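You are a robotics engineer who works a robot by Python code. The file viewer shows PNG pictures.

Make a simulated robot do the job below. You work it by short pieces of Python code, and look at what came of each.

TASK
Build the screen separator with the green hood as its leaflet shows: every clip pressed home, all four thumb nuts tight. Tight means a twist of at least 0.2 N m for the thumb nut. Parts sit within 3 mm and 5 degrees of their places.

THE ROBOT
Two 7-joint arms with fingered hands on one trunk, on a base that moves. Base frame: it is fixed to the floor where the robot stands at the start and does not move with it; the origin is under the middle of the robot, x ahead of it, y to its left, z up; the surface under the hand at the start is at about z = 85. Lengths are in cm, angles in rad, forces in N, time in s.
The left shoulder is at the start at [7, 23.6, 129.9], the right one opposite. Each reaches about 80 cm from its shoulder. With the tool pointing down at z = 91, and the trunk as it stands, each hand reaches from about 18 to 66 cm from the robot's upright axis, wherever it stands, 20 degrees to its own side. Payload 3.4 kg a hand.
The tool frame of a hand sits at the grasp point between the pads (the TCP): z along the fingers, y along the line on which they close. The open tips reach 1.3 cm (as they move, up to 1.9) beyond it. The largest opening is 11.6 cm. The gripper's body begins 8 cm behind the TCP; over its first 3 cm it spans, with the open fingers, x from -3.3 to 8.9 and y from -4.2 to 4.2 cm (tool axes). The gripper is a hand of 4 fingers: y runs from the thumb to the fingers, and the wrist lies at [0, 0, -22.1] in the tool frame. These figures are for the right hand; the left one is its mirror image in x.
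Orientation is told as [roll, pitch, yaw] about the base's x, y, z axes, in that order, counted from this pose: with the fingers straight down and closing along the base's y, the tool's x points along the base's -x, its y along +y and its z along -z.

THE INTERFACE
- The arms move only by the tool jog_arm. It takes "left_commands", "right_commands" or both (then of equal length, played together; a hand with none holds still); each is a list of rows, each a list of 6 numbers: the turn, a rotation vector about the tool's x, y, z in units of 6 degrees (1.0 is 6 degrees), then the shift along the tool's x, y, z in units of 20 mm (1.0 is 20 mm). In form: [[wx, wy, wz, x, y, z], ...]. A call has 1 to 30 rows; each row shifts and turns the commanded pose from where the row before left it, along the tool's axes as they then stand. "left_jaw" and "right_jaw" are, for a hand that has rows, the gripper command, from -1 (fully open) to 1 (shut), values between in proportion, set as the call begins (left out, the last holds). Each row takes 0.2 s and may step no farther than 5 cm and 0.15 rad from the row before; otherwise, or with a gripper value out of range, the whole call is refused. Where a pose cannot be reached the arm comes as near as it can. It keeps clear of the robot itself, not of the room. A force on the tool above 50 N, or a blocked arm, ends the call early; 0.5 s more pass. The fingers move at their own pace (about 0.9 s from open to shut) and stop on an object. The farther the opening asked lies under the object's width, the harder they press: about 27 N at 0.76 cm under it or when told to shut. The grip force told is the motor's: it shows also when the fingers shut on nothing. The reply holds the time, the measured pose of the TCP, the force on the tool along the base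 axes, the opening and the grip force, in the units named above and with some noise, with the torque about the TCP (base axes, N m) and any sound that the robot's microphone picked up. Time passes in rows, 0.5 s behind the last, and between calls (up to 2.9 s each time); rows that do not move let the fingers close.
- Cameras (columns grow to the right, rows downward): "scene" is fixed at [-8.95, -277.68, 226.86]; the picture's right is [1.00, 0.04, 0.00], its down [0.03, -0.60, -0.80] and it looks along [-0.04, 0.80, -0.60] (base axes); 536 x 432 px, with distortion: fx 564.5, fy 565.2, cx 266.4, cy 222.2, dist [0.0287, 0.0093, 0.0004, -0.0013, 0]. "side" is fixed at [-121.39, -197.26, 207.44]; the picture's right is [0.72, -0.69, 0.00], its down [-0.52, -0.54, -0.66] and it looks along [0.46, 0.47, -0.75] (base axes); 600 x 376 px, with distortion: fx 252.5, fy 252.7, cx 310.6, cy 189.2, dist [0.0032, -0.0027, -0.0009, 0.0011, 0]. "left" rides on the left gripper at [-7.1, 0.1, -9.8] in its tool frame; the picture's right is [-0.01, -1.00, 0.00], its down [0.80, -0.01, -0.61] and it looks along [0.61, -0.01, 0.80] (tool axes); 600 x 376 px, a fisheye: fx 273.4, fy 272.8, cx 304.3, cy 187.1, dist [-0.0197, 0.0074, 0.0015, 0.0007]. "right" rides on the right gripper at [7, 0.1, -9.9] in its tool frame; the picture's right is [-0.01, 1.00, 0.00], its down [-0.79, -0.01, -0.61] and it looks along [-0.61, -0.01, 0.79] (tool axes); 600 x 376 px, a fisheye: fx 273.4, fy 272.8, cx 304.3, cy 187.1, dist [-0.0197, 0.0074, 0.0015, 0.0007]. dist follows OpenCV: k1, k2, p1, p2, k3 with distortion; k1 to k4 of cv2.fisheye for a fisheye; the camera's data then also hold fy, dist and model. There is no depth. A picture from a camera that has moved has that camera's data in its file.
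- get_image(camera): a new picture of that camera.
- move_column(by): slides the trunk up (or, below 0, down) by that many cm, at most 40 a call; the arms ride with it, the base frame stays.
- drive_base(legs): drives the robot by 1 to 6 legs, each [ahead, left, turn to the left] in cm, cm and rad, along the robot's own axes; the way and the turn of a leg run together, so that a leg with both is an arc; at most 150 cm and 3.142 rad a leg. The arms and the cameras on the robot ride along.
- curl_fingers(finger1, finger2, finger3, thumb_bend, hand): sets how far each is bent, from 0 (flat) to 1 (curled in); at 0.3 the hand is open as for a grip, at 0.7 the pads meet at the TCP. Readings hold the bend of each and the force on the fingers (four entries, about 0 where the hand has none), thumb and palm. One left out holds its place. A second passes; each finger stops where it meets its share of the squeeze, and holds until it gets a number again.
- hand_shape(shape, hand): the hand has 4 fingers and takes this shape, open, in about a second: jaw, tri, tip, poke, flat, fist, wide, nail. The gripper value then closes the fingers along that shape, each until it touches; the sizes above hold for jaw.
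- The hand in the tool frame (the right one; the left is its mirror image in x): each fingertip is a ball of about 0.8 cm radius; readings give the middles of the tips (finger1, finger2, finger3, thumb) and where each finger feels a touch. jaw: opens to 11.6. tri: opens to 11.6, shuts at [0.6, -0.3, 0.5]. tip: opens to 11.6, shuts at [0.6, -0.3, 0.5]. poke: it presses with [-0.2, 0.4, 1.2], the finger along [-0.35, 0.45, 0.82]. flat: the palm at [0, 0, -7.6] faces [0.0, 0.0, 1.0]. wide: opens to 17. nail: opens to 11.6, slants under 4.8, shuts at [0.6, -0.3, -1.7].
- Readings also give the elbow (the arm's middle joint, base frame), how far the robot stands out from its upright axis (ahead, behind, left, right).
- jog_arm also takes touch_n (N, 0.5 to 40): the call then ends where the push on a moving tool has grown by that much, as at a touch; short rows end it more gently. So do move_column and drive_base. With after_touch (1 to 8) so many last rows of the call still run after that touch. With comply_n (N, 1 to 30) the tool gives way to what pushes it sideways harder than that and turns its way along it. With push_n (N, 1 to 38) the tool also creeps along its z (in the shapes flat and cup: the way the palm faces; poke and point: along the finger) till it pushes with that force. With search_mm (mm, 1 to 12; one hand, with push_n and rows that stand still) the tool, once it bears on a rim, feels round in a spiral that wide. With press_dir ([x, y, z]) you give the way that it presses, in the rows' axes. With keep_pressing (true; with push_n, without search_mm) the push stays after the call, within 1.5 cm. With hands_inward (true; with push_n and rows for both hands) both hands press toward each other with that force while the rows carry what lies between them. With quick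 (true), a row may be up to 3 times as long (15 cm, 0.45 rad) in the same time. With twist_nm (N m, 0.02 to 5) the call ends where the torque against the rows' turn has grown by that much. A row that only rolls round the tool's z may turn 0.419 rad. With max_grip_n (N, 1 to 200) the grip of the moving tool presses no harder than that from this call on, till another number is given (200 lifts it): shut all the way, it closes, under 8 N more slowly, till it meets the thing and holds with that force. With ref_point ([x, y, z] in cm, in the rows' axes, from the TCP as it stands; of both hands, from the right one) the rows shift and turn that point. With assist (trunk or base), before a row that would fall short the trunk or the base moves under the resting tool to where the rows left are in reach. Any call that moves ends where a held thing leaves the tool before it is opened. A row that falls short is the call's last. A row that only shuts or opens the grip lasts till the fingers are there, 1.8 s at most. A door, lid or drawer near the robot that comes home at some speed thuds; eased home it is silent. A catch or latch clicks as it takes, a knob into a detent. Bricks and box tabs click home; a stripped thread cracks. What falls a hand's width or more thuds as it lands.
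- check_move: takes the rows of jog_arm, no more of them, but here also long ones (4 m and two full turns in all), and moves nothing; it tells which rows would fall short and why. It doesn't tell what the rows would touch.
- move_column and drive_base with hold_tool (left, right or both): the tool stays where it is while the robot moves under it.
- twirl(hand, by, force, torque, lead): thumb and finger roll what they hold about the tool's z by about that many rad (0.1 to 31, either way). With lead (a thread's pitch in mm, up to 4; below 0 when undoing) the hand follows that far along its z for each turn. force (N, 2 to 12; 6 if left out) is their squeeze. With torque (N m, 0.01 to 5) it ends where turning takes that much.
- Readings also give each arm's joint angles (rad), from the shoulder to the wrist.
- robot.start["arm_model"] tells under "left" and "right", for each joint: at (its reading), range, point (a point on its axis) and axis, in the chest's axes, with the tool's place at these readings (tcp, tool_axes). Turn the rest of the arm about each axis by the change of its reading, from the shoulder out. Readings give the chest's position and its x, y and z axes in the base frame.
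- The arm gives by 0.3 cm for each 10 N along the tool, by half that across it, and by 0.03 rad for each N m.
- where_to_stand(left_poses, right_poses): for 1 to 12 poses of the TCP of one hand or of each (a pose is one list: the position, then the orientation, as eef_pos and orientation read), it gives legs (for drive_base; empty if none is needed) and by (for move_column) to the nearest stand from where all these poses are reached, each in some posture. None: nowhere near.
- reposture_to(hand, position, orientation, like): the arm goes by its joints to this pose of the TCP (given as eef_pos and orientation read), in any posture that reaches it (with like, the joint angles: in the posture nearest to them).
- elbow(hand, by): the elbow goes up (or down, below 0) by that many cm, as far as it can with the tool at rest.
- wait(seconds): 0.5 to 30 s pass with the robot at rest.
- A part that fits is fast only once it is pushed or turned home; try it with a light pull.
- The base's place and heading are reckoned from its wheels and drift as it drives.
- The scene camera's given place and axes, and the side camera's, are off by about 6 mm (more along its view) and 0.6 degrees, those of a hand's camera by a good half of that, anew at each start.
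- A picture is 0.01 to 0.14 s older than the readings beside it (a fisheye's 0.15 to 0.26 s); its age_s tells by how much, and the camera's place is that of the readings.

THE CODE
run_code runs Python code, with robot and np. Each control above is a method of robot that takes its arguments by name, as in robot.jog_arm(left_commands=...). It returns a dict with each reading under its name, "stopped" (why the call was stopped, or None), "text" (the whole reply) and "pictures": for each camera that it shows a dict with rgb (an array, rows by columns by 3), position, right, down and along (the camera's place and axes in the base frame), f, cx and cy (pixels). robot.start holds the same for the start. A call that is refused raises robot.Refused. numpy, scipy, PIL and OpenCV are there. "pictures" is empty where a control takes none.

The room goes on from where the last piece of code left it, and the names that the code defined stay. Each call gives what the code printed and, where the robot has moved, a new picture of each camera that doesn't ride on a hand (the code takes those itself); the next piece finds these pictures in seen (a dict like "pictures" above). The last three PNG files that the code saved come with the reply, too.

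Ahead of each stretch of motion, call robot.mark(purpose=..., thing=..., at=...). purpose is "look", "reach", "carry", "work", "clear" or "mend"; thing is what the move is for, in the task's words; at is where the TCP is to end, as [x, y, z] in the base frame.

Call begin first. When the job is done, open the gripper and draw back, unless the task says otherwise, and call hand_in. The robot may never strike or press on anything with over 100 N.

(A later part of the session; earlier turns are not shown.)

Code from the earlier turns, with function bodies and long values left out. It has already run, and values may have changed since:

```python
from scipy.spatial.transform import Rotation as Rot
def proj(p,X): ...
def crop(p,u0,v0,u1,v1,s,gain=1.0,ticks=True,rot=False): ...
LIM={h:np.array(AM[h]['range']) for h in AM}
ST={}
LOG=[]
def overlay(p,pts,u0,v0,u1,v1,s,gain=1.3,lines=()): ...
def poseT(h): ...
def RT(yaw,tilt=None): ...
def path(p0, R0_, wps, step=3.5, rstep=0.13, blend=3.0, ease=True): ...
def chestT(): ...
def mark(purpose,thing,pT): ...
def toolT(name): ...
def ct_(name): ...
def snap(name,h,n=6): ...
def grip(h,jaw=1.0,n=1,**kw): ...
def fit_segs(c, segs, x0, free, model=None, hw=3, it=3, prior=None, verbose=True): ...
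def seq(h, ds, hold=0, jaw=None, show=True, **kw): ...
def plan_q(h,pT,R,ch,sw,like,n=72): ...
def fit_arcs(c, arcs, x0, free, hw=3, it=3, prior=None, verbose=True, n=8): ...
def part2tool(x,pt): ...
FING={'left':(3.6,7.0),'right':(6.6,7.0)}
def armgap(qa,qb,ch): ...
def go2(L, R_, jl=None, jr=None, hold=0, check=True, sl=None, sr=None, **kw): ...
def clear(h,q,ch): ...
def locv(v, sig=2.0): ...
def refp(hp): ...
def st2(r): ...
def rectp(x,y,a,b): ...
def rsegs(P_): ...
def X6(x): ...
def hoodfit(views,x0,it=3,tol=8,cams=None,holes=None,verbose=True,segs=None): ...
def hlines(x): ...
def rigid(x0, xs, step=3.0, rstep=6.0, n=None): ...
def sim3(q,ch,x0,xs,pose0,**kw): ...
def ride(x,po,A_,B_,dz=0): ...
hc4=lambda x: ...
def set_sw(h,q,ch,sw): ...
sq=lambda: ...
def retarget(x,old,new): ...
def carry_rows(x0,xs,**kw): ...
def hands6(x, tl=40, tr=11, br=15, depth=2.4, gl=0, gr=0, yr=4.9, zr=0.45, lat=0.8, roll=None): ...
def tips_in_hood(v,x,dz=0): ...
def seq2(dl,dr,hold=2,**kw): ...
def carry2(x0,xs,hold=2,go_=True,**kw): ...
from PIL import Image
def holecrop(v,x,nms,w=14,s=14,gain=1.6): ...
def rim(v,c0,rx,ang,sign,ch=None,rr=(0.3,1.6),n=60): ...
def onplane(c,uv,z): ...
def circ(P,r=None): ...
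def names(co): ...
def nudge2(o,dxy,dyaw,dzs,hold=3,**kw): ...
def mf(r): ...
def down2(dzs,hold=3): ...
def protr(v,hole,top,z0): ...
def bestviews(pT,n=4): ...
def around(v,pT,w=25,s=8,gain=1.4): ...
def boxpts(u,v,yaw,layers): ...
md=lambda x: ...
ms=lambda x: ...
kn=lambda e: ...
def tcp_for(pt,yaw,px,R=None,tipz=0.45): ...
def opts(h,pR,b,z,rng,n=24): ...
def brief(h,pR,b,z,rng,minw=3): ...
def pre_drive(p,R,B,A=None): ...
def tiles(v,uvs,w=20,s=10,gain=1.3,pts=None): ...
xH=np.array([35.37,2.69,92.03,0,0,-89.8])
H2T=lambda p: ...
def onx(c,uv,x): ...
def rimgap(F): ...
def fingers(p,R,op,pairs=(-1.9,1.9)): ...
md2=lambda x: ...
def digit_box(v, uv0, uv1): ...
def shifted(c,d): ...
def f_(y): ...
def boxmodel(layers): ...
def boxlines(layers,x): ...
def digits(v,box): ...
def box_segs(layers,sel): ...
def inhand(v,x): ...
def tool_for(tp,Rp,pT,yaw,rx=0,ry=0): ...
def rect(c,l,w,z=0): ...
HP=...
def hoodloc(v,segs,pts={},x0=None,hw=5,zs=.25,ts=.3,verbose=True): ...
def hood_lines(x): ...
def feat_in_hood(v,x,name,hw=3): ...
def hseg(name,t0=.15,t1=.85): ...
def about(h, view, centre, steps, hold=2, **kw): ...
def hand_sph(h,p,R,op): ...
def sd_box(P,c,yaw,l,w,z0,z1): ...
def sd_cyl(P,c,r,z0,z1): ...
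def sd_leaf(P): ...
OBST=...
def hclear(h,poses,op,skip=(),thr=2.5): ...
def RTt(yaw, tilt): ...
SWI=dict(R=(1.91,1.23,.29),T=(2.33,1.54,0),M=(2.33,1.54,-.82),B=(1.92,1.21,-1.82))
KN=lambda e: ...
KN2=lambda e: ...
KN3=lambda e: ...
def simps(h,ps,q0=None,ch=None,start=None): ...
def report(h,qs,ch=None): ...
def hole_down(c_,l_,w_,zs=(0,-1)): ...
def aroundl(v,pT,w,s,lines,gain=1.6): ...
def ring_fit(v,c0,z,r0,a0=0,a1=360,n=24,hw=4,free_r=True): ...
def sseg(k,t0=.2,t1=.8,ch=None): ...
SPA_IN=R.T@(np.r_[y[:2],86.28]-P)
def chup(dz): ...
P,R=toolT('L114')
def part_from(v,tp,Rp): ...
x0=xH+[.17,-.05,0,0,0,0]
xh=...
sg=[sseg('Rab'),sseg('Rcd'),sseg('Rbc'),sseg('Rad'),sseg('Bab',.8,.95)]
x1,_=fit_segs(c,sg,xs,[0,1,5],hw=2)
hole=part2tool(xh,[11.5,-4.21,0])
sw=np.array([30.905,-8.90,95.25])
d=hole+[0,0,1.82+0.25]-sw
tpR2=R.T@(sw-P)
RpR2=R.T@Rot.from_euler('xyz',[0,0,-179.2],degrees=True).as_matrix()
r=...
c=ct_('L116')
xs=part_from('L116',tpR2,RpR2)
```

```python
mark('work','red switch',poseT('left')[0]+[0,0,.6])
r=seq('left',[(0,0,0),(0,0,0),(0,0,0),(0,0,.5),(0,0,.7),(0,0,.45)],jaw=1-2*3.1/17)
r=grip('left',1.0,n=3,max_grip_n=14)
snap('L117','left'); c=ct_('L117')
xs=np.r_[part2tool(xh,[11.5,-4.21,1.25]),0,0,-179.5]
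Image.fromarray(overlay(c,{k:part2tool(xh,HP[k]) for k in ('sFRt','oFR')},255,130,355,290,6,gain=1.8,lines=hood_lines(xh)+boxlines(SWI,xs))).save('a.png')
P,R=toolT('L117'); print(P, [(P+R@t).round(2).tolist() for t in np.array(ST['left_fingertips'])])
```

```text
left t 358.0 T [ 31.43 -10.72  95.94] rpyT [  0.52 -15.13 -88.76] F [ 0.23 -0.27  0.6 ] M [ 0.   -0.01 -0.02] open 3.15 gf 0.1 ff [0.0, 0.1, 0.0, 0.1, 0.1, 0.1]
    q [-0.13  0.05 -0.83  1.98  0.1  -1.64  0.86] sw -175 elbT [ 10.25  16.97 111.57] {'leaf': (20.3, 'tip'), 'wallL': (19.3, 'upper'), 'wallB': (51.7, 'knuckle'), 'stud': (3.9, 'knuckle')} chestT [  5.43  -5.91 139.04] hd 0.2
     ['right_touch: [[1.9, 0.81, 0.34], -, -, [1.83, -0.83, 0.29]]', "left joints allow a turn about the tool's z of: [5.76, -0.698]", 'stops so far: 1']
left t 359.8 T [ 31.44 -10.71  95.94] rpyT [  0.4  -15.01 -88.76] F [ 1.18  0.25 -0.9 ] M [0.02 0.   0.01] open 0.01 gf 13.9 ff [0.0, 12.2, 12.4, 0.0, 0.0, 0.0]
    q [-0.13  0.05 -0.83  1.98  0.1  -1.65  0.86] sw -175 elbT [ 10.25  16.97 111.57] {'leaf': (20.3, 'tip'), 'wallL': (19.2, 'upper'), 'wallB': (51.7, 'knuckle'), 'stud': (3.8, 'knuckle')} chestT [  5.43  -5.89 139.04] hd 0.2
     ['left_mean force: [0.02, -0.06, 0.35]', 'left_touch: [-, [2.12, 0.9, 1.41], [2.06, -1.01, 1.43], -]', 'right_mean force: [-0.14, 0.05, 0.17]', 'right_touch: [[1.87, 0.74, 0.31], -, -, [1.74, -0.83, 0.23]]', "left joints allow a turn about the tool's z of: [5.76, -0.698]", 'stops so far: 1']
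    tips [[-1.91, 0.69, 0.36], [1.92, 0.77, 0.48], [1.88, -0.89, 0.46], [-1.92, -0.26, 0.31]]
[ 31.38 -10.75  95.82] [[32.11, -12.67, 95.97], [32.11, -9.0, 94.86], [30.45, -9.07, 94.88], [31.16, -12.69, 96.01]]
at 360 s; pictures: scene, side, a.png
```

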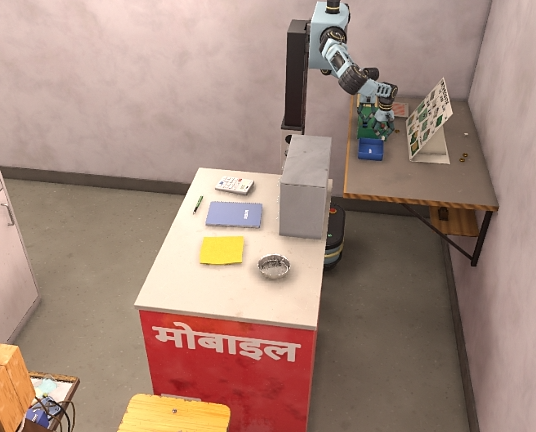

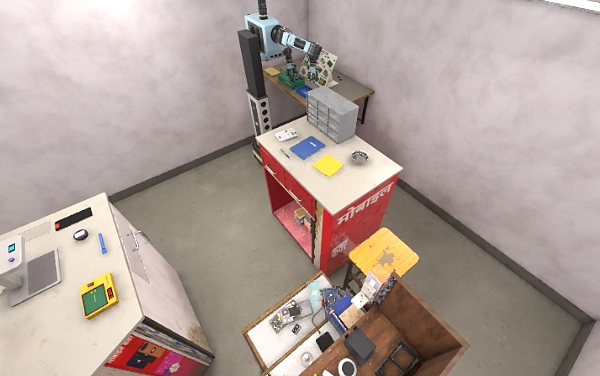

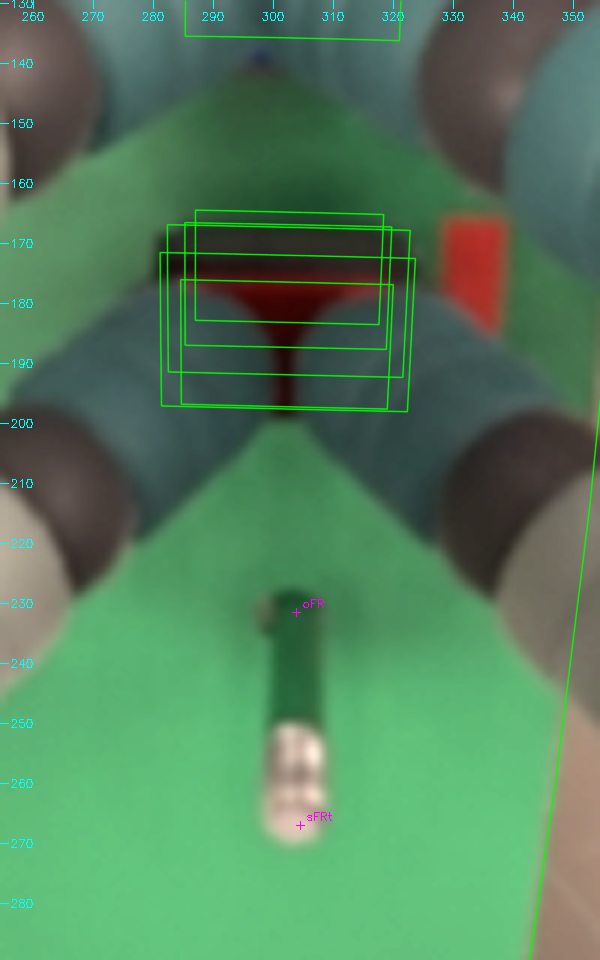

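```python
r=seq('left',[(0.05,0.05,-.15)]+[(0,0,-.15)]*11,hold=1,touch_n=17)
print([l for l in r['text'].split('\n') if 'sound' in l or 'heard' in l])
snap('L118','left'); c=ct_('L118')
xs=np.r_[part2tool(xh,[11.5,-4.21,.82]),0,0,-179.5]
Image.fromarray(overlay(c,{k:part2tool(xh,HP[k]) for k in ('sFRt','oFR')},255,130,355,290,6,gain=1.8,lines=hood_lines(xh)+boxlines(SWI,xs))).save('a.png')
P,R=toolT('L118'); print(P, [(P+R@t).round(2).tolist() for t in np.array(ST['left_fingertips'])])
```

```text
left t 362.7 T [ 31.35 -10.66  94.98] rpyT [  0.23 -15.01 -89.16] F [-1.57 -1.2   2.3 ] M [0.01 0.04 0.02] open 0.01 gf 14.4 ff [0.0, 12.8, 14.3, 0.1, 0.0, 0.1]
    q [-0.13  0.05 -0.83  1.95  0.11 -1.63  0.85] sw -176 elbT [ 10.3   17.06 111.27] {'leaf': (19.8, 'knuckle'), 'wallL': (19.2, 'upper'), 'wallB': (51.6, 'knuckle'), 'stud': (3.2, 'knuckle')} chestT [  5.38  -5.89 139.02] hd 0.2
    STOPPED: stopped in row 12 (left hand): the force on the tool changed by as much as was asked; the commanded pose now lies on the row's line, as far along as the tool got
     ['left_touch: [-, [1.95, 0.9, 1.33], [2.07, -0.98, 1.39], -]', 'right_touch: [[1.84, 0.77, 0.27], -, -, [1.8, -0.8, 0.28]]', "left joints allow a turn about the tool's z of: [5.76, -0.698]", 'heard: snap', 'stops so far: 1', "stopped in row 12 (left hand): the force on the tool changed by as much as was asked; the commanded pose now lies on the row's line, as far along as the tool got"]
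['heard: snap']
[ 31.36 -10.63  94.92] [[32.08, -12.56, 95.07], [32.1, -8.89, 93.97], [30.44, -8.95, 93.99], [31.13, -12.57, 95.12]]
at 363 s; pictures: scene, side, a.png
```

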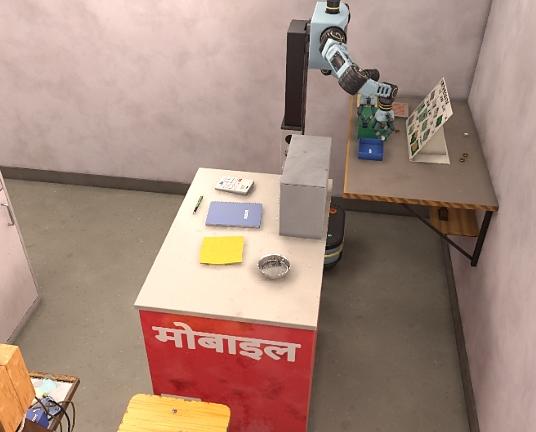

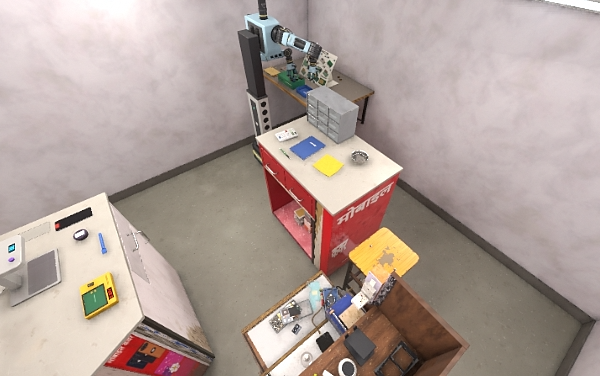

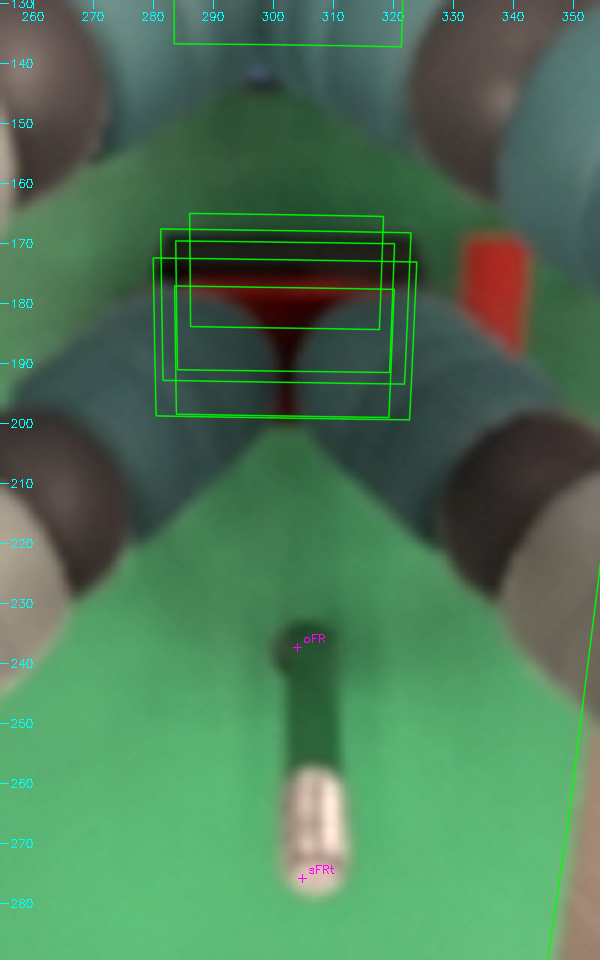

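```python
OBST['red']=('b',H2T([11.5,-4.21,0]),0.2,2.33,1.54,92,93.15); OBST.pop('spA',None)
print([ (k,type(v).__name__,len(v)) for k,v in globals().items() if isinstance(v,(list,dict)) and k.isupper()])
print(ST.keys())
print(robot.start.keys())
print(robot.start['text'][:3000])
```

```text
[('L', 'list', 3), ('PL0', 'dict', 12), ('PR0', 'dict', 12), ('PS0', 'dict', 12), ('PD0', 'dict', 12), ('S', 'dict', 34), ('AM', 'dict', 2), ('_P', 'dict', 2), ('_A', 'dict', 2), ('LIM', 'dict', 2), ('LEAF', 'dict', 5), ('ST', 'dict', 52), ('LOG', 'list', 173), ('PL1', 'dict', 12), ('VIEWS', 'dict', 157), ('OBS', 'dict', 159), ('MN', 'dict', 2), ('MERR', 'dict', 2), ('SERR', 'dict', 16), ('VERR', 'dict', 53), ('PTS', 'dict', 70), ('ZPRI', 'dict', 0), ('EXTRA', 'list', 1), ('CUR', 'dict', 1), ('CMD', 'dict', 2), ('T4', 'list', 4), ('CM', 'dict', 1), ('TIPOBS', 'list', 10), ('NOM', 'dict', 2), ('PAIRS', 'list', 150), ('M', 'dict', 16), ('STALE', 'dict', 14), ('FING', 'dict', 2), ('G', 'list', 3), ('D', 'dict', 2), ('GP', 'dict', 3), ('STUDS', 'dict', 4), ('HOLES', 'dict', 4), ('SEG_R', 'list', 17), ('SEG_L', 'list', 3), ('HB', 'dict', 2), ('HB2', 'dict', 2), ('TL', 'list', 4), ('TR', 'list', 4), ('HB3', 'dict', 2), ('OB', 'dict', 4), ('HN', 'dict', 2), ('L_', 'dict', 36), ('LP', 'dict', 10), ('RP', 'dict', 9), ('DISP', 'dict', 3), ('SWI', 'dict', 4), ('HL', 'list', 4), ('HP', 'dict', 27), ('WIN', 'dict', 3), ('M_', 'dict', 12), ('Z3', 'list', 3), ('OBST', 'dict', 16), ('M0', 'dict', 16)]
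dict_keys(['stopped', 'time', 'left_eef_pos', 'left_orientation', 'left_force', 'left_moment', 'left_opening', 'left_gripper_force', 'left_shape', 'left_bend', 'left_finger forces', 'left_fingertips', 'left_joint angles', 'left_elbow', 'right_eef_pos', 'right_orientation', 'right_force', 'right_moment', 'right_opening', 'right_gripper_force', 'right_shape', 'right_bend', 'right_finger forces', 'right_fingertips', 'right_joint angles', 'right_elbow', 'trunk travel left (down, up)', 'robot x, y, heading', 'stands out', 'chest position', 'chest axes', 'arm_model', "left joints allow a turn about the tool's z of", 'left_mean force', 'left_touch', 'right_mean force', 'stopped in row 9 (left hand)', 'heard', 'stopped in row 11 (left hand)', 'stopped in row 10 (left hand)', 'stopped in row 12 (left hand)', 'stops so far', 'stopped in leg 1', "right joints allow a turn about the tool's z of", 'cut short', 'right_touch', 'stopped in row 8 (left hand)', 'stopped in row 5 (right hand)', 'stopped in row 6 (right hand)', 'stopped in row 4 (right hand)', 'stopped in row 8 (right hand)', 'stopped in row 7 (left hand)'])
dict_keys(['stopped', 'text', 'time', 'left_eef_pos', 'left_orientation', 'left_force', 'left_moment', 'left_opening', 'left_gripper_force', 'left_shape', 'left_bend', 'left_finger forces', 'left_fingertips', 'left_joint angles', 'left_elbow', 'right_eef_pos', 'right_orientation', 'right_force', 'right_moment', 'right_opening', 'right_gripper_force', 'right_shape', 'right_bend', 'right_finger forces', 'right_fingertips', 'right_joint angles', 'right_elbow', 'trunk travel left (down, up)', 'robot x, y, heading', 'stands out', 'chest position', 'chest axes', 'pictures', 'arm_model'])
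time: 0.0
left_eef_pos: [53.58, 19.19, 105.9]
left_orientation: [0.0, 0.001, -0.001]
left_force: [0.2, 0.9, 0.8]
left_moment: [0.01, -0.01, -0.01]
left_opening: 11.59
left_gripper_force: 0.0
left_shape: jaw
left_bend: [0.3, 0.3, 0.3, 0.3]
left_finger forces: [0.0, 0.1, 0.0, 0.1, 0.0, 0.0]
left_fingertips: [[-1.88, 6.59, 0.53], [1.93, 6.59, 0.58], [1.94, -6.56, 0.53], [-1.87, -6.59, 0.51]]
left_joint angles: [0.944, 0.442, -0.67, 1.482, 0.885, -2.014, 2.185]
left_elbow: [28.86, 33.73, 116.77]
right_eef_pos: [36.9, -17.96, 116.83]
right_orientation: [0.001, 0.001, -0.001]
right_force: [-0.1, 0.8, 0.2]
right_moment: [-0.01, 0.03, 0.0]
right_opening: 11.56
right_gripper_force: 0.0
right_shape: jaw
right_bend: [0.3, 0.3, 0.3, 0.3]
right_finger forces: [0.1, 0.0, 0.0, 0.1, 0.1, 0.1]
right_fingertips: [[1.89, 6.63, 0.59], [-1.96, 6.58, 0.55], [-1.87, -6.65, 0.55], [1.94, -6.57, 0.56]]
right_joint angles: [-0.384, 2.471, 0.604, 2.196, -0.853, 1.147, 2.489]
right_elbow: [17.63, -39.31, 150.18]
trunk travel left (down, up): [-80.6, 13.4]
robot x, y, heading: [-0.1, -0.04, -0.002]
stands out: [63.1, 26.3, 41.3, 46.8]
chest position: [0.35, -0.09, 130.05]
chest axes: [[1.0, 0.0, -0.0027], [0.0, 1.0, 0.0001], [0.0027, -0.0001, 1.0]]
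at 363 s; pictures: none, as the robot has not moved
```

```python
print(type(LOG[0]), LOG[0] if not isinstance(LOG[0],dict) else list(LOG[0].keys())[:5])
seen_=set()
for e in LOG:
    d=e if isinstance(e,dict) else [x for x in e if isinstance(x,dict)][0]
    for h in ('left','right'):
        if h+'_shape' in d:
            key=(h,d[h+'_shape'],round(d[h+'_opening']*1.0))
            if key not in seen_:
                seen_.add(key); print(key,d[h+'_opening'],d[h+'_bend'],d[h+'_fingertips'])
```

```text
<class 'dict'> ['stopped', 'text', 'time', 'left_eef_pos', 'left_orientation']
('left', 'jaw', 12) 11.59 [0.3, 0.3, 0.3, 0.3] [[-1.88, 6.59, 0.53], [1.93, 6.59, 0.58], [1.94, -6.56, 0.53], [-1.87, -6.59, 0.51]]
('right', 'jaw', 12) 11.56 [0.3, 0.3, 0.3, 0.3] [[1.89, 6.63, 0.59], [-1.96, 6.58, 0.55], [-1.87, -6.65, 0.55], [1.94, -6.57, 0.56]]
('left', 'tip', 12) 11.59 [0.3, 0.3, 0.3, 0.3] [[-1.88, 6.59, 0.53], [1.93, 6.59, 0.58], [1.94, -6.56, 0.53], [-1.87, -6.59, 0.51]]
('left', 'tip', 4) 4.46 [0.55, 0.55, 0.55, 0.55] [[-1.92, 3.12, 0.34], [1.91, 3.11, 0.3], [1.95, -2.96, 0.5], [-1.87, -2.97, 0.46]]
('left', 'tip', 3) 2.96 [0.6, 0.6, 0.6, 0.6] [[-1.88, 2.26, 0.55], [1.87, 2.29, 0.56], [1.94, -2.25, 0.55], [-1.86, -2.31, 0.51]]
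('left', 'tip', 0) 0.37 [0.71, 0.67, 0.67, 0.72] [[-1.86, 0.63, 0.4], [1.98, 1.23, 0.41], [1.9, -1.23, 0.34], [-1.9, -0.33, 0.37]]
('left', 'tip', 5) 5.2 [0.52, 0.52, 0.52, 0.52] [[-1.84, 3.4, 0.35], [1.93, 3.39, 0.41], [1.88, -3.46, 0.33], [-1.87, -3.37, 0.58]]
('left', 'tip', 2) 2.27 [0.66, 0.67, 0.66, 0.63] [[-1.89, 1.41, 0.35], [1.91, 1.35, 0.16], [1.96, -1.53, 0.2], [-1.89, -1.44, 0.23]]
('left', 'tip', 1) 0.58 [0.71, 0.63, 0.63, 0.7] [[-1.9, 0.56, 0.39], [1.87, 1.86, 0.42], [1.91, -2.0, 0.36], [-1.91, -0.35, 0.41]]
('left', 'tip', 6) 5.54 [0.51, 0.51, 0.51, 0.51] [[-1.86, 3.6, 0.48], [1.95, 3.42, 0.35], [1.96, -3.43, 0.62], [-1.89, -3.52, 0.41]]
('left', 'wide', 17) 16.66 [0.0, 0.0, 0.0, 0.1] [[-1.85, 9.35, -1.18], [1.91, 9.21, -1.11], [1.88, -9.19, -1.11], [-1.98, -9.1, -1.16]]
('left', 'wide', 16) 15.99 [0.02, 0.04, 0.07, 0.23] [[-1.86, 8.96, -0.91], [1.88, 8.91, -1.06], [1.91, -8.61, -0.84], [-1.82, -8.56, -0.75]]
('left', 'fingers', 15) 15.31 [0.04, 0.05, 0.12, 0.31] [[-1.89, 8.83, -0.81], [1.94, 8.79, -0.86], [1.86, -8.21, -0.4], [-1.91, -7.96, -0.25]]
('left', 'wide', 6) 5.94 [0.49, 0.49, 0.49, 0.49] [[-1.94, 3.79, 0.5], [1.84, 3.82, 0.43], [1.86, -3.78, 0.46], [-1.95, -3.85, 0.27]]
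('right', 'fingers', 14) 14.33 [0.3, 0.3, 0.03, 0.0] [[1.89, 6.63, 0.59], [-1.96, 6.58, 0.55], [-1.87, -9.01, -0.98], [1.92, -9.14, -1.06]]
('right', 'fingers', 13) 13.29 [0.38, 0.38, 0.0, 0.0] [[1.87, 5.44, 0.48], [-1.88, 5.49, 0.53], [-1.94, -9.27, -1.08], [1.92, -9.14, -1.06]]
('right', 'fingers', 12) 11.59 [0.49, 0.49, 0.0, 0.0] [[1.87, 3.8, 0.44], [-1.87, 3.8, 0.54], [-1.94, -9.27, -1.08], [1.92, -9.14, -1.06]]
('left', 'wide', 4) 3.71 [0.57, 0.57, 0.57, 0.57] [[-1.9, 2.68, 0.55], [1.89, 2.69, 0.54], [1.9, -2.72, 0.43], [-1.91, -2.72, 0.51]]
('right', 'jaw', 4) 3.87 [0.57, 0.57, 0.57, 0.57] [[1.93, 2.67, 0.45], [-1.93, 2.71, 0.49], [-1.82, -2.63, 0.55], [1.92, -2.68, 0.45]]
('right', 'jaw', 3) 2.88 [0.6, 0.6, 0.6, 0.6] [[1.92, 2.21, 0.46], [-1.87, 2.24, 0.42], [-1.97, -2.18, 0.6], [1.9, -2.28, 0.43]]
('right', 'jaw', 1) 1.32 [0.72, 0.64, 0.65, 0.68] [[1.89, 0.57, -0.03], [-1.83, 1.71, 0.36], [-1.94, -1.59, 0.37], [1.92, -0.6, 0.09]]
('right', 'jaw', 0) 0.0 [0.7, 0.71, 0.7, 0.7] [[1.91, 0.81, 0.55], [-1.91, 0.53, 0.53], [-1.91, -0.87, 0.49], [1.94, -0.57, 0.52]]
('right', 'jaw', 2) 1.58 [0.73, 0.64, 0.64, 0.67] [[1.99, 0.33, -0.02], [-1.84, 1.69, 0.36], [-1.89, -1.66, 0.41], [1.9, -0.75, 0.07]]
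('left', 'wide', 3) 3.46 [0.58, 0.58, 0.58, 0.58] [[-1.94, 2.47, 0.46], [1.87, 2.53, 0.52], [1.88, -2.59, 0.51], [-1.88, -2.54, 0.45]]
('left', 'wide', 2) 1.69 [0.74, 0.64, 0.64, 0.66] [[-1.93, 0.36, -0.1], [1.87, 1.7, 0.41], [1.85, -1.79, 0.38], [-1.88, -0.82, 0.1]]
('left', 'wide', 0) 0.29 [0.69, 0.68, 0.68, 0.7] [[-1.89, 0.97, 0.46], [1.9, 1.07, 0.41], [1.93, -1.1, 0.49], [-1.94, -0.87, 0.57]]
('left', 'wide', 1) 1.38 [0.72, 0.64, 0.64, 0.68] [[-1.86, 0.59, 0.0], [1.93, 1.74, 0.45], [1.84, -1.71, 0.48], [-1.89, -0.59, 0.03]]
at 363 s; pictures: none, as the robot has not moved
```

```python
print(LIM['left'].T, LIM['right'].T, FING)
FING['left']=(2.3,5.0) if isinstance(FING['left'],tuple) else FING['left']
```

```text
[[-1.15 -0.4  -2.57  0.03 -2.86 -2.01 -3.  ]
 [ 2.97  2.57  2.57  2.51  2.86  2.01  3.  ]] [[-1.15 -0.4  -2.57  0.03 -2.86 -2.01 -3.  ]
 [ 2.97  2.57  2.57  2.51  2.86  2.01  3.  ]] {'left': (3.8, 6.8), 'right': (4, 6.8)}
at 363 s; pictures: none, as the robot has not moved
```

```python
FING['left']=(2.3,5.9); FING['right']=(2.3,5.9)
PL,RL=poseT('left')
for yaw in (-50,-65,-90):
    pC,RC=tcp_for((41.22,37.67,86.0),yaw,1.9)
    wl=[(PL+[0,0,3],RL),(np.array([33,-4,100.5]),RTt(-88,-12)),(np.array([38,20,100]),RTt(-75,-4)),(pC+[0,-1,8],RC),(pC+[0,0,3.5],RC),(pC,RC)]
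    Lp=path(PL,RL,wl,step=4.2,rstep=.14); ql=simps('left',Lp); print(yaw,pC,len(Lp)); report('left',ql)
    print('  ',clear('left',ql[-1],chestT()), hclear('left',Lp[3:],2.5,skip=('spC',),thr=2.5))
    q,s=plan_q('left',pC,RC,chestT(),165,ql[-1]); print('  alt',q.round(2),s,clear('left',q,chestT())['wallL'])
```

```text
-50 [42.44 36.21 86.45] 16
left [-0.07, 0.45, 0.13, 1.47, 0.46, -1.46, 0.53] sw 145 {'wallL': (0.8, 'knuckle'), 'leaf': (18.4, 'cam')} margin 0.11 j6 minq2 0.04 minq4 1.47
   {'leaf': (18.4, 'cam'), 'wallL': (0.8, 'knuckle'), 'wallB': (39.2, 'cam'), 'stud': (17.9, 'cam')} {'table': 0.12, 'wall': 1.26, 'gold': 0.43, 'heat': 1.21}
  alt [-0.    0.21  0.36  1.46  0.2  -1.53  0.32] 165.00000000000003 (0.9, 'knuckle')
-65 [42.02 35.95 86.45] 16
left [-0.1, 0.51, 0.08, 1.49, 0.52, -1.44, 0.32] sw 140 {'wallL': (1.8, 'knuckle'), 'leaf': (18.4, 'cam')} margin 0.11 j6 minq2 0.04 minq4 1.49
   {'leaf': (18.4, 'cam'), 'wallL': (1.8, 'knuckle'), 'wallB': (41.4, 'cam'), 'stud': (15.8, 'cam')} {'table': 0.12, 'wall': 2.33, 'gold': 0.1, 'heat': 1.3}
  alt [-0.02  0.2   0.37  1.48  0.2  -1.53  0.06] 165.00000000000003 (1.9, 'knuckle')
-90 [41.22 35.77 86.45] 16
left [-0.14, 0.6, 0.0, 1.52, 0.6, -1.39, -0.03] sw 132 {'wallL': (2.0, 'elbow'), 'leaf': (18.7, 'knuckle')} margin 0.11 j6 minq2 0.04 minq4 1.52
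   {'leaf': (20.3, 'cam'), 'wallL': (2.6, 'hand'), 'wallB': (42.6, 'knuckle'), 'stud': (13.9, 'cam')} {'table': 0.12, 'gold': -0.11, 'heat': 0.23}
  alt [-0.05  0.19  0.38  1.51  0.2  -1.54 -0.38] 165.00000000000003 (2.7, 'hand')
at 363 s; pictures: none, as the robot has not moved
```

```python
PRr,RRr=poseT('right')
pC,RC=tcp_for((41.22,37.67,86.0),-60,1.9)
wl=[(PL+[0,0,3],RL),(np.array([33,-4,100.5]),RTt(-88,-12)),(np.array([38,20,100]),RTt(-72,-4)),(pC+[-.3,-2.5,6.5],RC)]
Lp=path(PL,RL,wl,step=4.2,rstep=.14); print(len(Lp))
for name,stud in (('FR',H2T(HP['sFRt'])),('BR',H2T(HP['sBRt']))):
  for yaw in (90,110):
    RS=RT(yaw); pS=stud+[0,0,1.0]-RS@np.array([1.8,0,1.37])
    wr=[(pS+[1,-8,2],RS),(pS,RS)]
    Rp_=path(PRr,RRr,wr,step=3.2); Rp_=[(PRr,RRr)]*4+Rp_; n=max(len(Lp),len(Rp_))
    L2=Lp+[Lp[-1]]*(n-len(Lp)); R2=Rp_+[Rp_[-1]]*(n-len(Rp_))
    ql=simps('left',L2); qr=simps('right',R2); print(name,yaw,pS,n); report('right',qr)
    print('  ',min(armgap(a,b,chestT()) for a,b in zip(ql,qr)), hclear('right',R2,1.4,thr=2.5))
report('left',ql)
```

```text
14
FR 90 [30.97 -3.2  98.09] 15
right [1.01, 0.23, -1.75, 1.94, -2.19, 1.5, 1.78] sw 111 {'wallL': (41.6, 'hand'), 'leaf': (16.2, 'knuckle')} margin 0.25 j4 minq2 0.23 minq4 1.94
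   (10.5, 'cam', 'hand') {'sFR': 1.45}
FR 110 [30.35 -3.31 98.09] 15
right [1.03, 0.23, -1.79, 1.96, -2.18, 1.48, 1.47] sw 109 {'wallL': (41.4, 'knuckle'), 'leaf': (16.2, 'knuckle')} margin 0.24 j4 minq2 0.23 minq4 1.96
   (10.5, 'cam', 'hand') {'sFR': 1.45}
BR 90 [39.77 -3.16 98.09] 15
right [1.12, 0.22, -1.71, 1.7, -2.05, 1.4, 1.55] sw 103 {'wallL': (41.5, 'hand'), 'leaf': (15.3, 'knuckle')} margin 0.34 j4 minq2 0.22 minq4 1.70
   (10.5, 'cam', 'hand') {'sBR': 1.45}
BR 110 [39.15 -3.27 98.09] 15
right [1.14, 0.23, -1.74, 1.72, -2.04, 1.39, 1.23] sw 101 {'wallL': (41.3, 'knuckle'), 'leaf': (15.5, 'knuckle')} margin 0.34 j4 minq2 0.23 minq4 1.72
   (10.5, 'cam', 'hand') {'sBR': 1.45}
left [-0.15, 0.51, 0.13, 1.76, 0.52, -1.65, 0.5] sw 143 {'wallL': (3.9, 'knuckle'), 'leaf': (18.7, 'cam')} margin 0.11 j6 minq2 0.04 minq4 1.76
at 363 s; pictures: none, as the robot has not moved
```

```python
RS=RT(95); stud=H2T(HP['sFRt']); pS=stud+[0,0,1.0]-RS@np.array([1.8,0,1.37])
wl=[(PL+[0,0,3],RL),(np.array([33,-4,100.5]),RTt(-88,-12)),(np.array([38,20,100]),RTt(-72,-4)),(pC+[-.3,-2.5,6.0],RC)]
Lp=[(PL+[0,0,.08],RL)]*2+path(PL+[0,0,.08],RL,wl,step=4.2,rstep=.14)
Rp_=[(PRr,RRr)]*5+path(PRr,RRr,[(pS+[1,-8,2],RS),(pS,RS)],step=3.2); n=max(len(Lp),len(Rp_))
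L2=Lp+[Lp[-1]]*(n-len(Lp)); R2=Rp_+[Rp_[-1]]*(n-len(Rp_))
mark('carry','first spacer',pS)
r=go2(L2,R2,jl=1-2*2.5/17,hold=2)
snap('L119','left'); snap('R119','right')
Image.fromarray(ct_('L119')['rgb']).resize((1200,752)).save('a.png')
Image.fromarray(ct_('R119')['rgb']).resize((1200,752)).save('b.png')
```

```text
left t 368.3 T [41.87 33.61 92.34] rpyT [  0.    -0.06 -59.88] F [ 0.07 -0.6  -0.1 ] M [-0.04  0.01 -0.01] open 2.48 gf 0.1 ff [0.1, 0.0, 0.0, 0.1, 0.0, 0.0]
    q [-0.16  0.5   0.13  1.76  0.52 -1.64  0.5 ] sw 143 elbT [ 11.16  31.12 114.99] {'leaf': (18.9, 'cam'), 'wallL': (4.0, 'knuckle'), 'wallB': (41.2, 'cam'), 'stud': (15.8, 'cam')} chestT [  5.4   -5.68 138.89] hd 0.2
right t 368.3 T [31.03 -3.19 98.  ] rpyT [ 0.   -0.23 94.99] F [-0.09 -0.11  0.4 ] M [-0.    0.01  0.03] open 1.32 gf 27.2 ff [25.0, 0.1, 0.0, 0.0, 25.0, 0.1]
    q [ 1.02  0.25 -1.76  1.96 -2.2   1.49  1.71] sw 110 elbT [ 35.25 -33.14 124.17] {'leaf': (22.8, 'knuckle'), 'wallL': (41.6, 'hand'), 'wallB': (48.5, 'elbow'), 'stud': (2.0, 'tip')} chestT [  5.4   -5.68 138.89] hd 0.2
     ['left_mean force: [0.16, 0.18, -0.19]', 'right_mean force: [0.18, 0.22, -0.04]', 'right_touch: [[1.84, 0.91, 0.24], -, -, [1.81, -0.83, 0.26]]', "left joints allow a turn about the tool's z of: [3.84, -2.967]", "right joints allow a turn about the tool's z of: [1.745, -4.887]", 'stops so far: 1']
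at 368 s; pictures: scene, side, a.png, b.png
```

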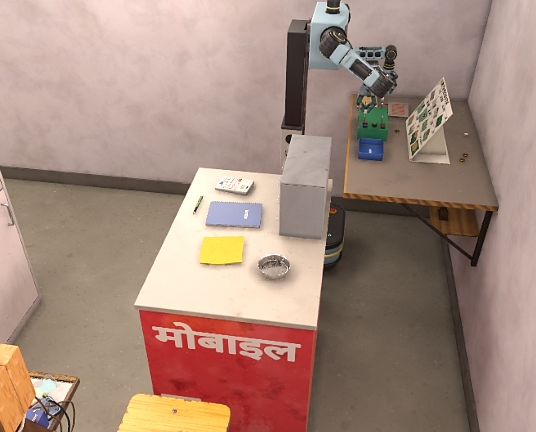

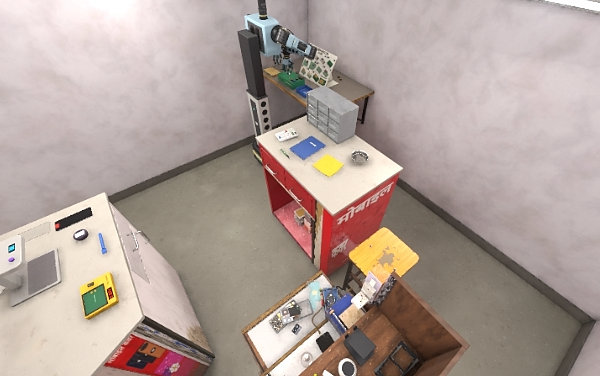

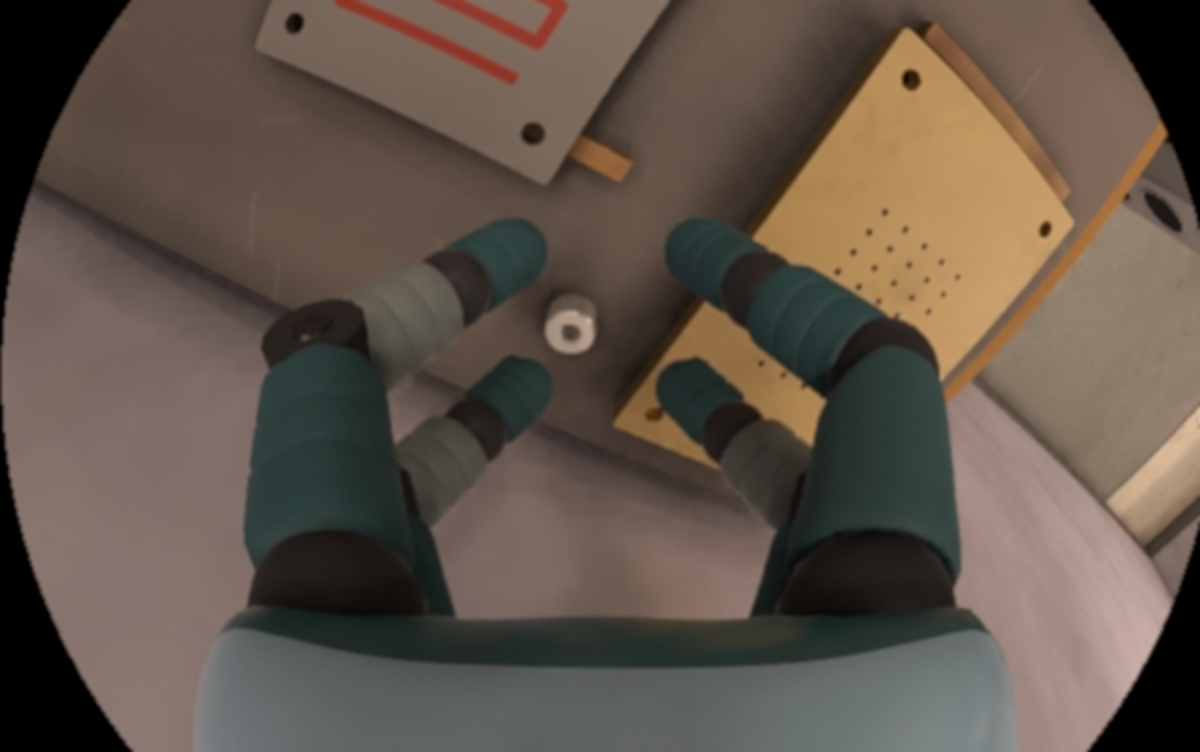

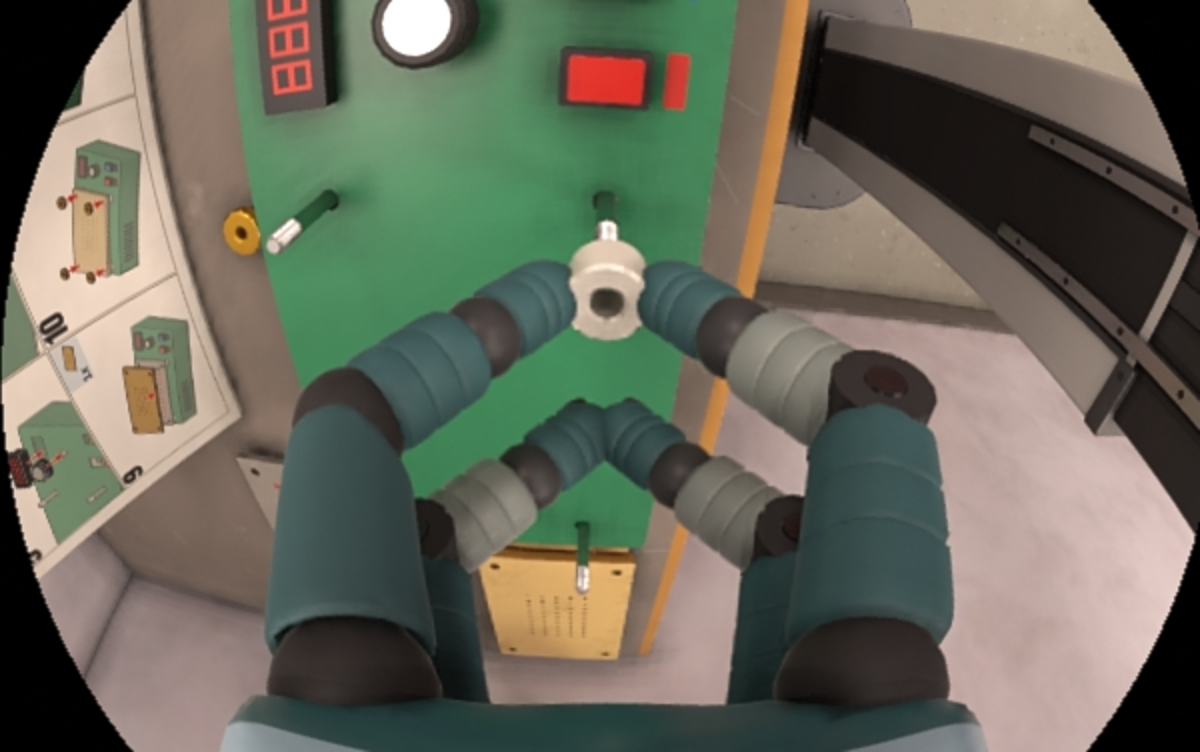

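```python
c=ct_('R119'); 
pts={k:H2T(HP[k]) for k in ('oFR','oBR','sBRt','sFRt','oFL','sFLt')}
print({k:proj(c,p).round(1).tolist() for k,p in pts.items()})
Image.fromarray(overlay(c,pts,270,85,340,180,10,gain=1.0)).save('a.png')
im1=overlay(c,pts,125,85,185,135,10,gain=1.0); im2=overlay(c,pts,270,255,320,305,10,gain=1.0)
Image.fromarray(np.hstack([im1,im2])).save('b.png')
cl=ct_('L119')
Image.fromarray(overlay(cl,{'spC':np.array([41.22,37.67,86.28])},255,135,325,195,12,gain=1.3)).save('c.png')
```

```text
{'oFR': [304.6, 102.6], 'oBR': [167.3, 100.5], 'sBRt': [139.9, 125.7], 'sFRt': [305.8, 129.1], 'oFL': [291.8, 262.5], 'sFLt': [291.1, 296.1]}
at 368 s; pictures: a.png, b.png, c.png
```

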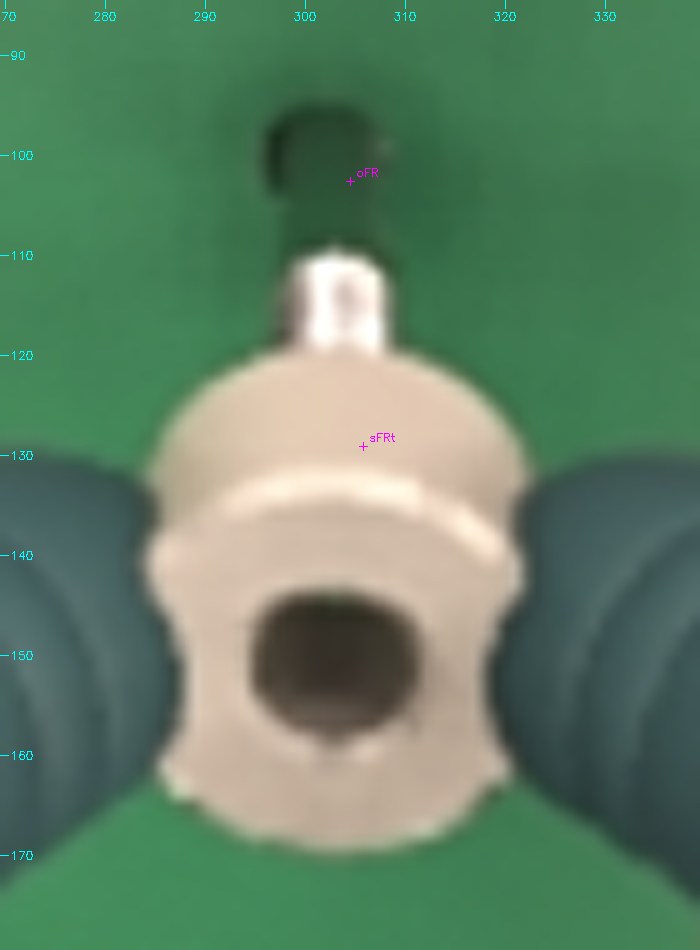

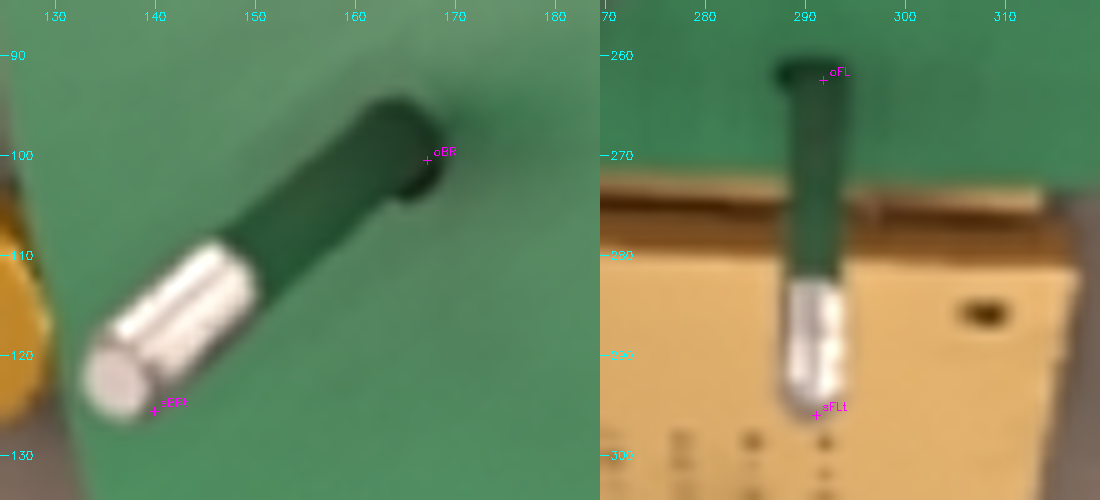

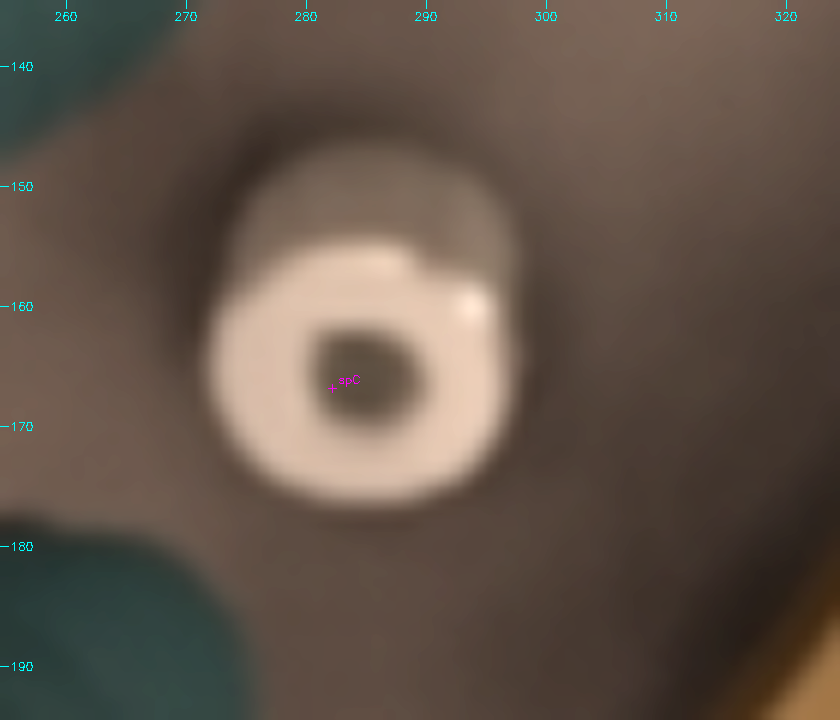

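```python
xh=hoodloc('R119',[('front',.55,.95),('front',.05,.2),('back',.55,.85),('left',.1,.3)],pts={'oFR':(302.2,99.7),'oBR':(164.3,99.3),'sBRt':(136.4,122.8),'oFL':(291.0,262.3),'sFLt':(290.6,295.0)},hw=3)
s_top=part2tool(xh,HP['sFRt']); print('stud top',s_top,proj(c,s_top),'thread',proj(c,s_top-[0,0,1.2]),proj(c,s_top-[0,0,2]))
def circ(x,r,z,n=48):
    R,t=X6(x); a=np.linspace(0,2*np.pi,n); return (R@np.c_[r*np.cos(a),r*np.sin(a),np.full(n,z)].T).T+t
def splines(x,r=.89,h=1.18,rh=.35): return [circ(x,r,0),circ(x,r,-h),circ(x,rh,0)]
P,R=toolT('R119'); xs=np.r_[P+R@SPA_IN,0,0,95]; print(xs)
Image.fromarray(overlay(c,{'top':s_top},270,85,340,180,10,gain=1.0,lines=splines(xs)+[circ(np.r_[s_top,0,0,0],.3,-1.2),circ(np.r_[s_top,0,0,0],.3,0)])).save('a.png')
c3=ct_('R113'); P3,R3=toolT('R113')
Image.fromarray(overlay(c3,{},270,105,340,180,10,gain=1.0,lines=splines(np.r_[P3+R3@SPA_IN,0,0,0]))).save('b.png')
```

```text
R119 hood [35.5, 2.53, 92.15, 0.27, 0.6, -89.5] d [0.13, -0.16, 0.12, 0.27, 0.6, 0.3] seg [-0.2, -0.4, -0.1, -1.0] pts [-0.3, -0.0, 0.0, -0.4, 0.1, 0.4, -0.2, 0.6, -0.3, 1.6]
stud top [31.13 -5.22 95.74] [302.92 124.83] thread [302.89 115.18] [302.88 109.55]
[30.98 -4.98 97.81  0.    0.   95.  ]
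at 368 s; pictures: a.png, b.png
```

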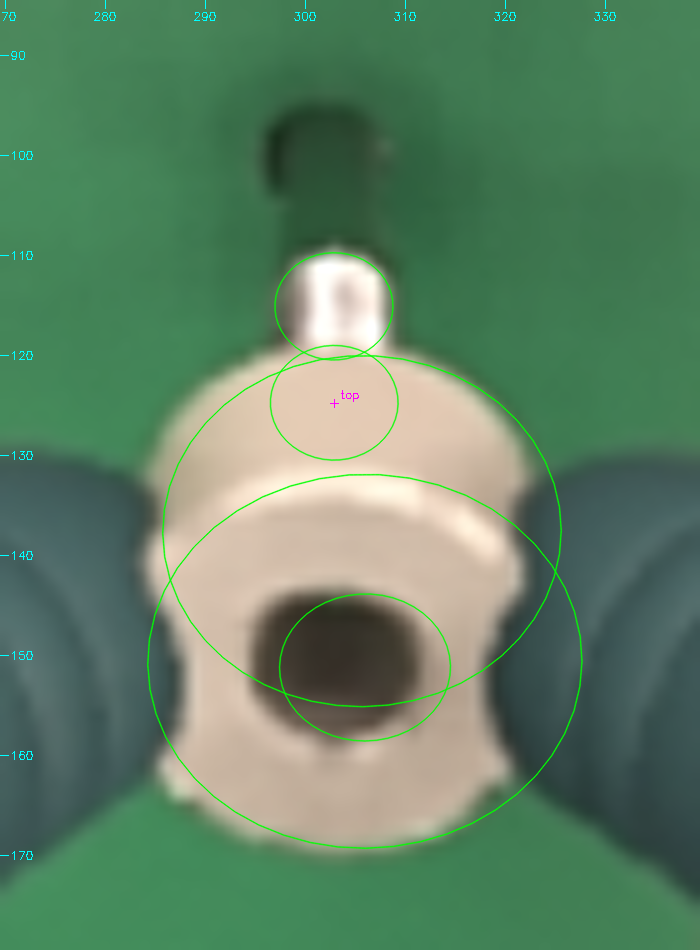

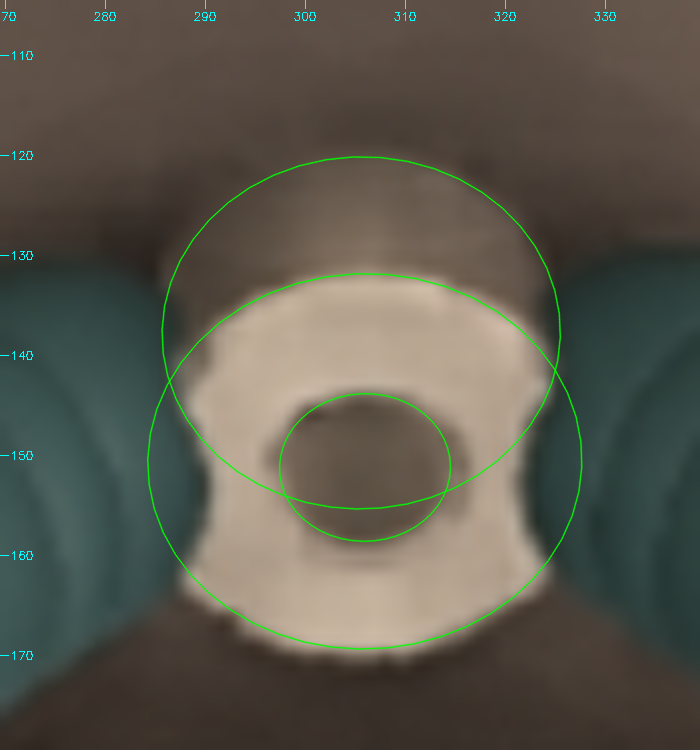

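```python
def sp_arcs(near):  # near: direction (deg, part frame) from the spacer toward the camera
    return lambda e:[('arc',0,.35,near-60,near+60),('arc',0,.35,near+70,near+110),('arc',0,.35,near-110,near-70),('arc',0,.89,near+135,near+225),('arc',-1.18,.89,near-50,near+50)]
def camdir(c,p): d=c['position']-p; return np.degrees(np.arctan2(d[1],d[0]))
xs0=np.r_[P+R@(SPA_IN-[0,.12,0]),0,0,0]
xs,_=fit_arcs(c,sp_arcs(camdir(c,xs0[:3])),xs0,[0,1],hw=2)
xs_,_=fit_arcs(c,sp_arcs(camdir(c,xs0[:3])),xs0,[0,1,3,4],hw=2)
print('in hand',R.T@(xs[:3]-P))
y,_=ring_fit('L119',(41.05,37.6),86.28,.35,hw=3); print(y)
y2,_=ring_fit('L119',(41.05,37.6),86.28,.89,hw=3); print(y2)
for uv in ((147,11),(266,66),(455.5,39),(522.5,114),(327,207)): print(uv,onplane(cl,uv,86.23 if uv[0]<300 else 86.52).round(2))
for uv in ((128,24),(273,92),(453,14),(537,111),(307,213)): print('corner',uv,onplane(cl,uv,86.23 if uv[0]<300 else 86.52).round(2))
Image.fromarray(crop(cl,110,0,340,110,5,1.4)).save('a.png')
Image.fromarray(crop(cl,290,0,560,250,4,1.1)).save('b.png')
```

```text
fit [31.107, -4.991, 97.808, 0.0, 0.0, 0.0] res [0.15, -0.03, 0.03, 0.54, 0.44] sd [0.34, 0.13, 0.12, 0.33, 0.33]
fit [31.107, -4.99, 97.808, -1.16, 0.46, 0.0] res [0.21, -0.02, 0.04, 0.67, 0.27] sd [0.3, 0.13, 0.12, 0.35, 0.12]
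in hand [1.79 0.02 0.19]
[41.07 37.51  0.34]
[41.11 37.51  0.9 ]
(147, 11) [54.32 31.6  86.23]
(266, 66) [45.53 31.78 86.23]
(455.5, 39) [36.85 23.55 86.52]
(522.5, 114) [27.99 23.35 86.52]
(327, 207) [36.49 39.06 86.52]
corner (128, 24) [55.45 32.86 86.23]
corner (273, 92) [44.36 33.07 86.23]
corner (453, 14) [38.   22.38 86.52]
corner (537, 111) [26.82 22.05 86.52]
corner (307, 213) [37.51 40.41 86.52]
at 368 s; pictures: a.png, b.png
```

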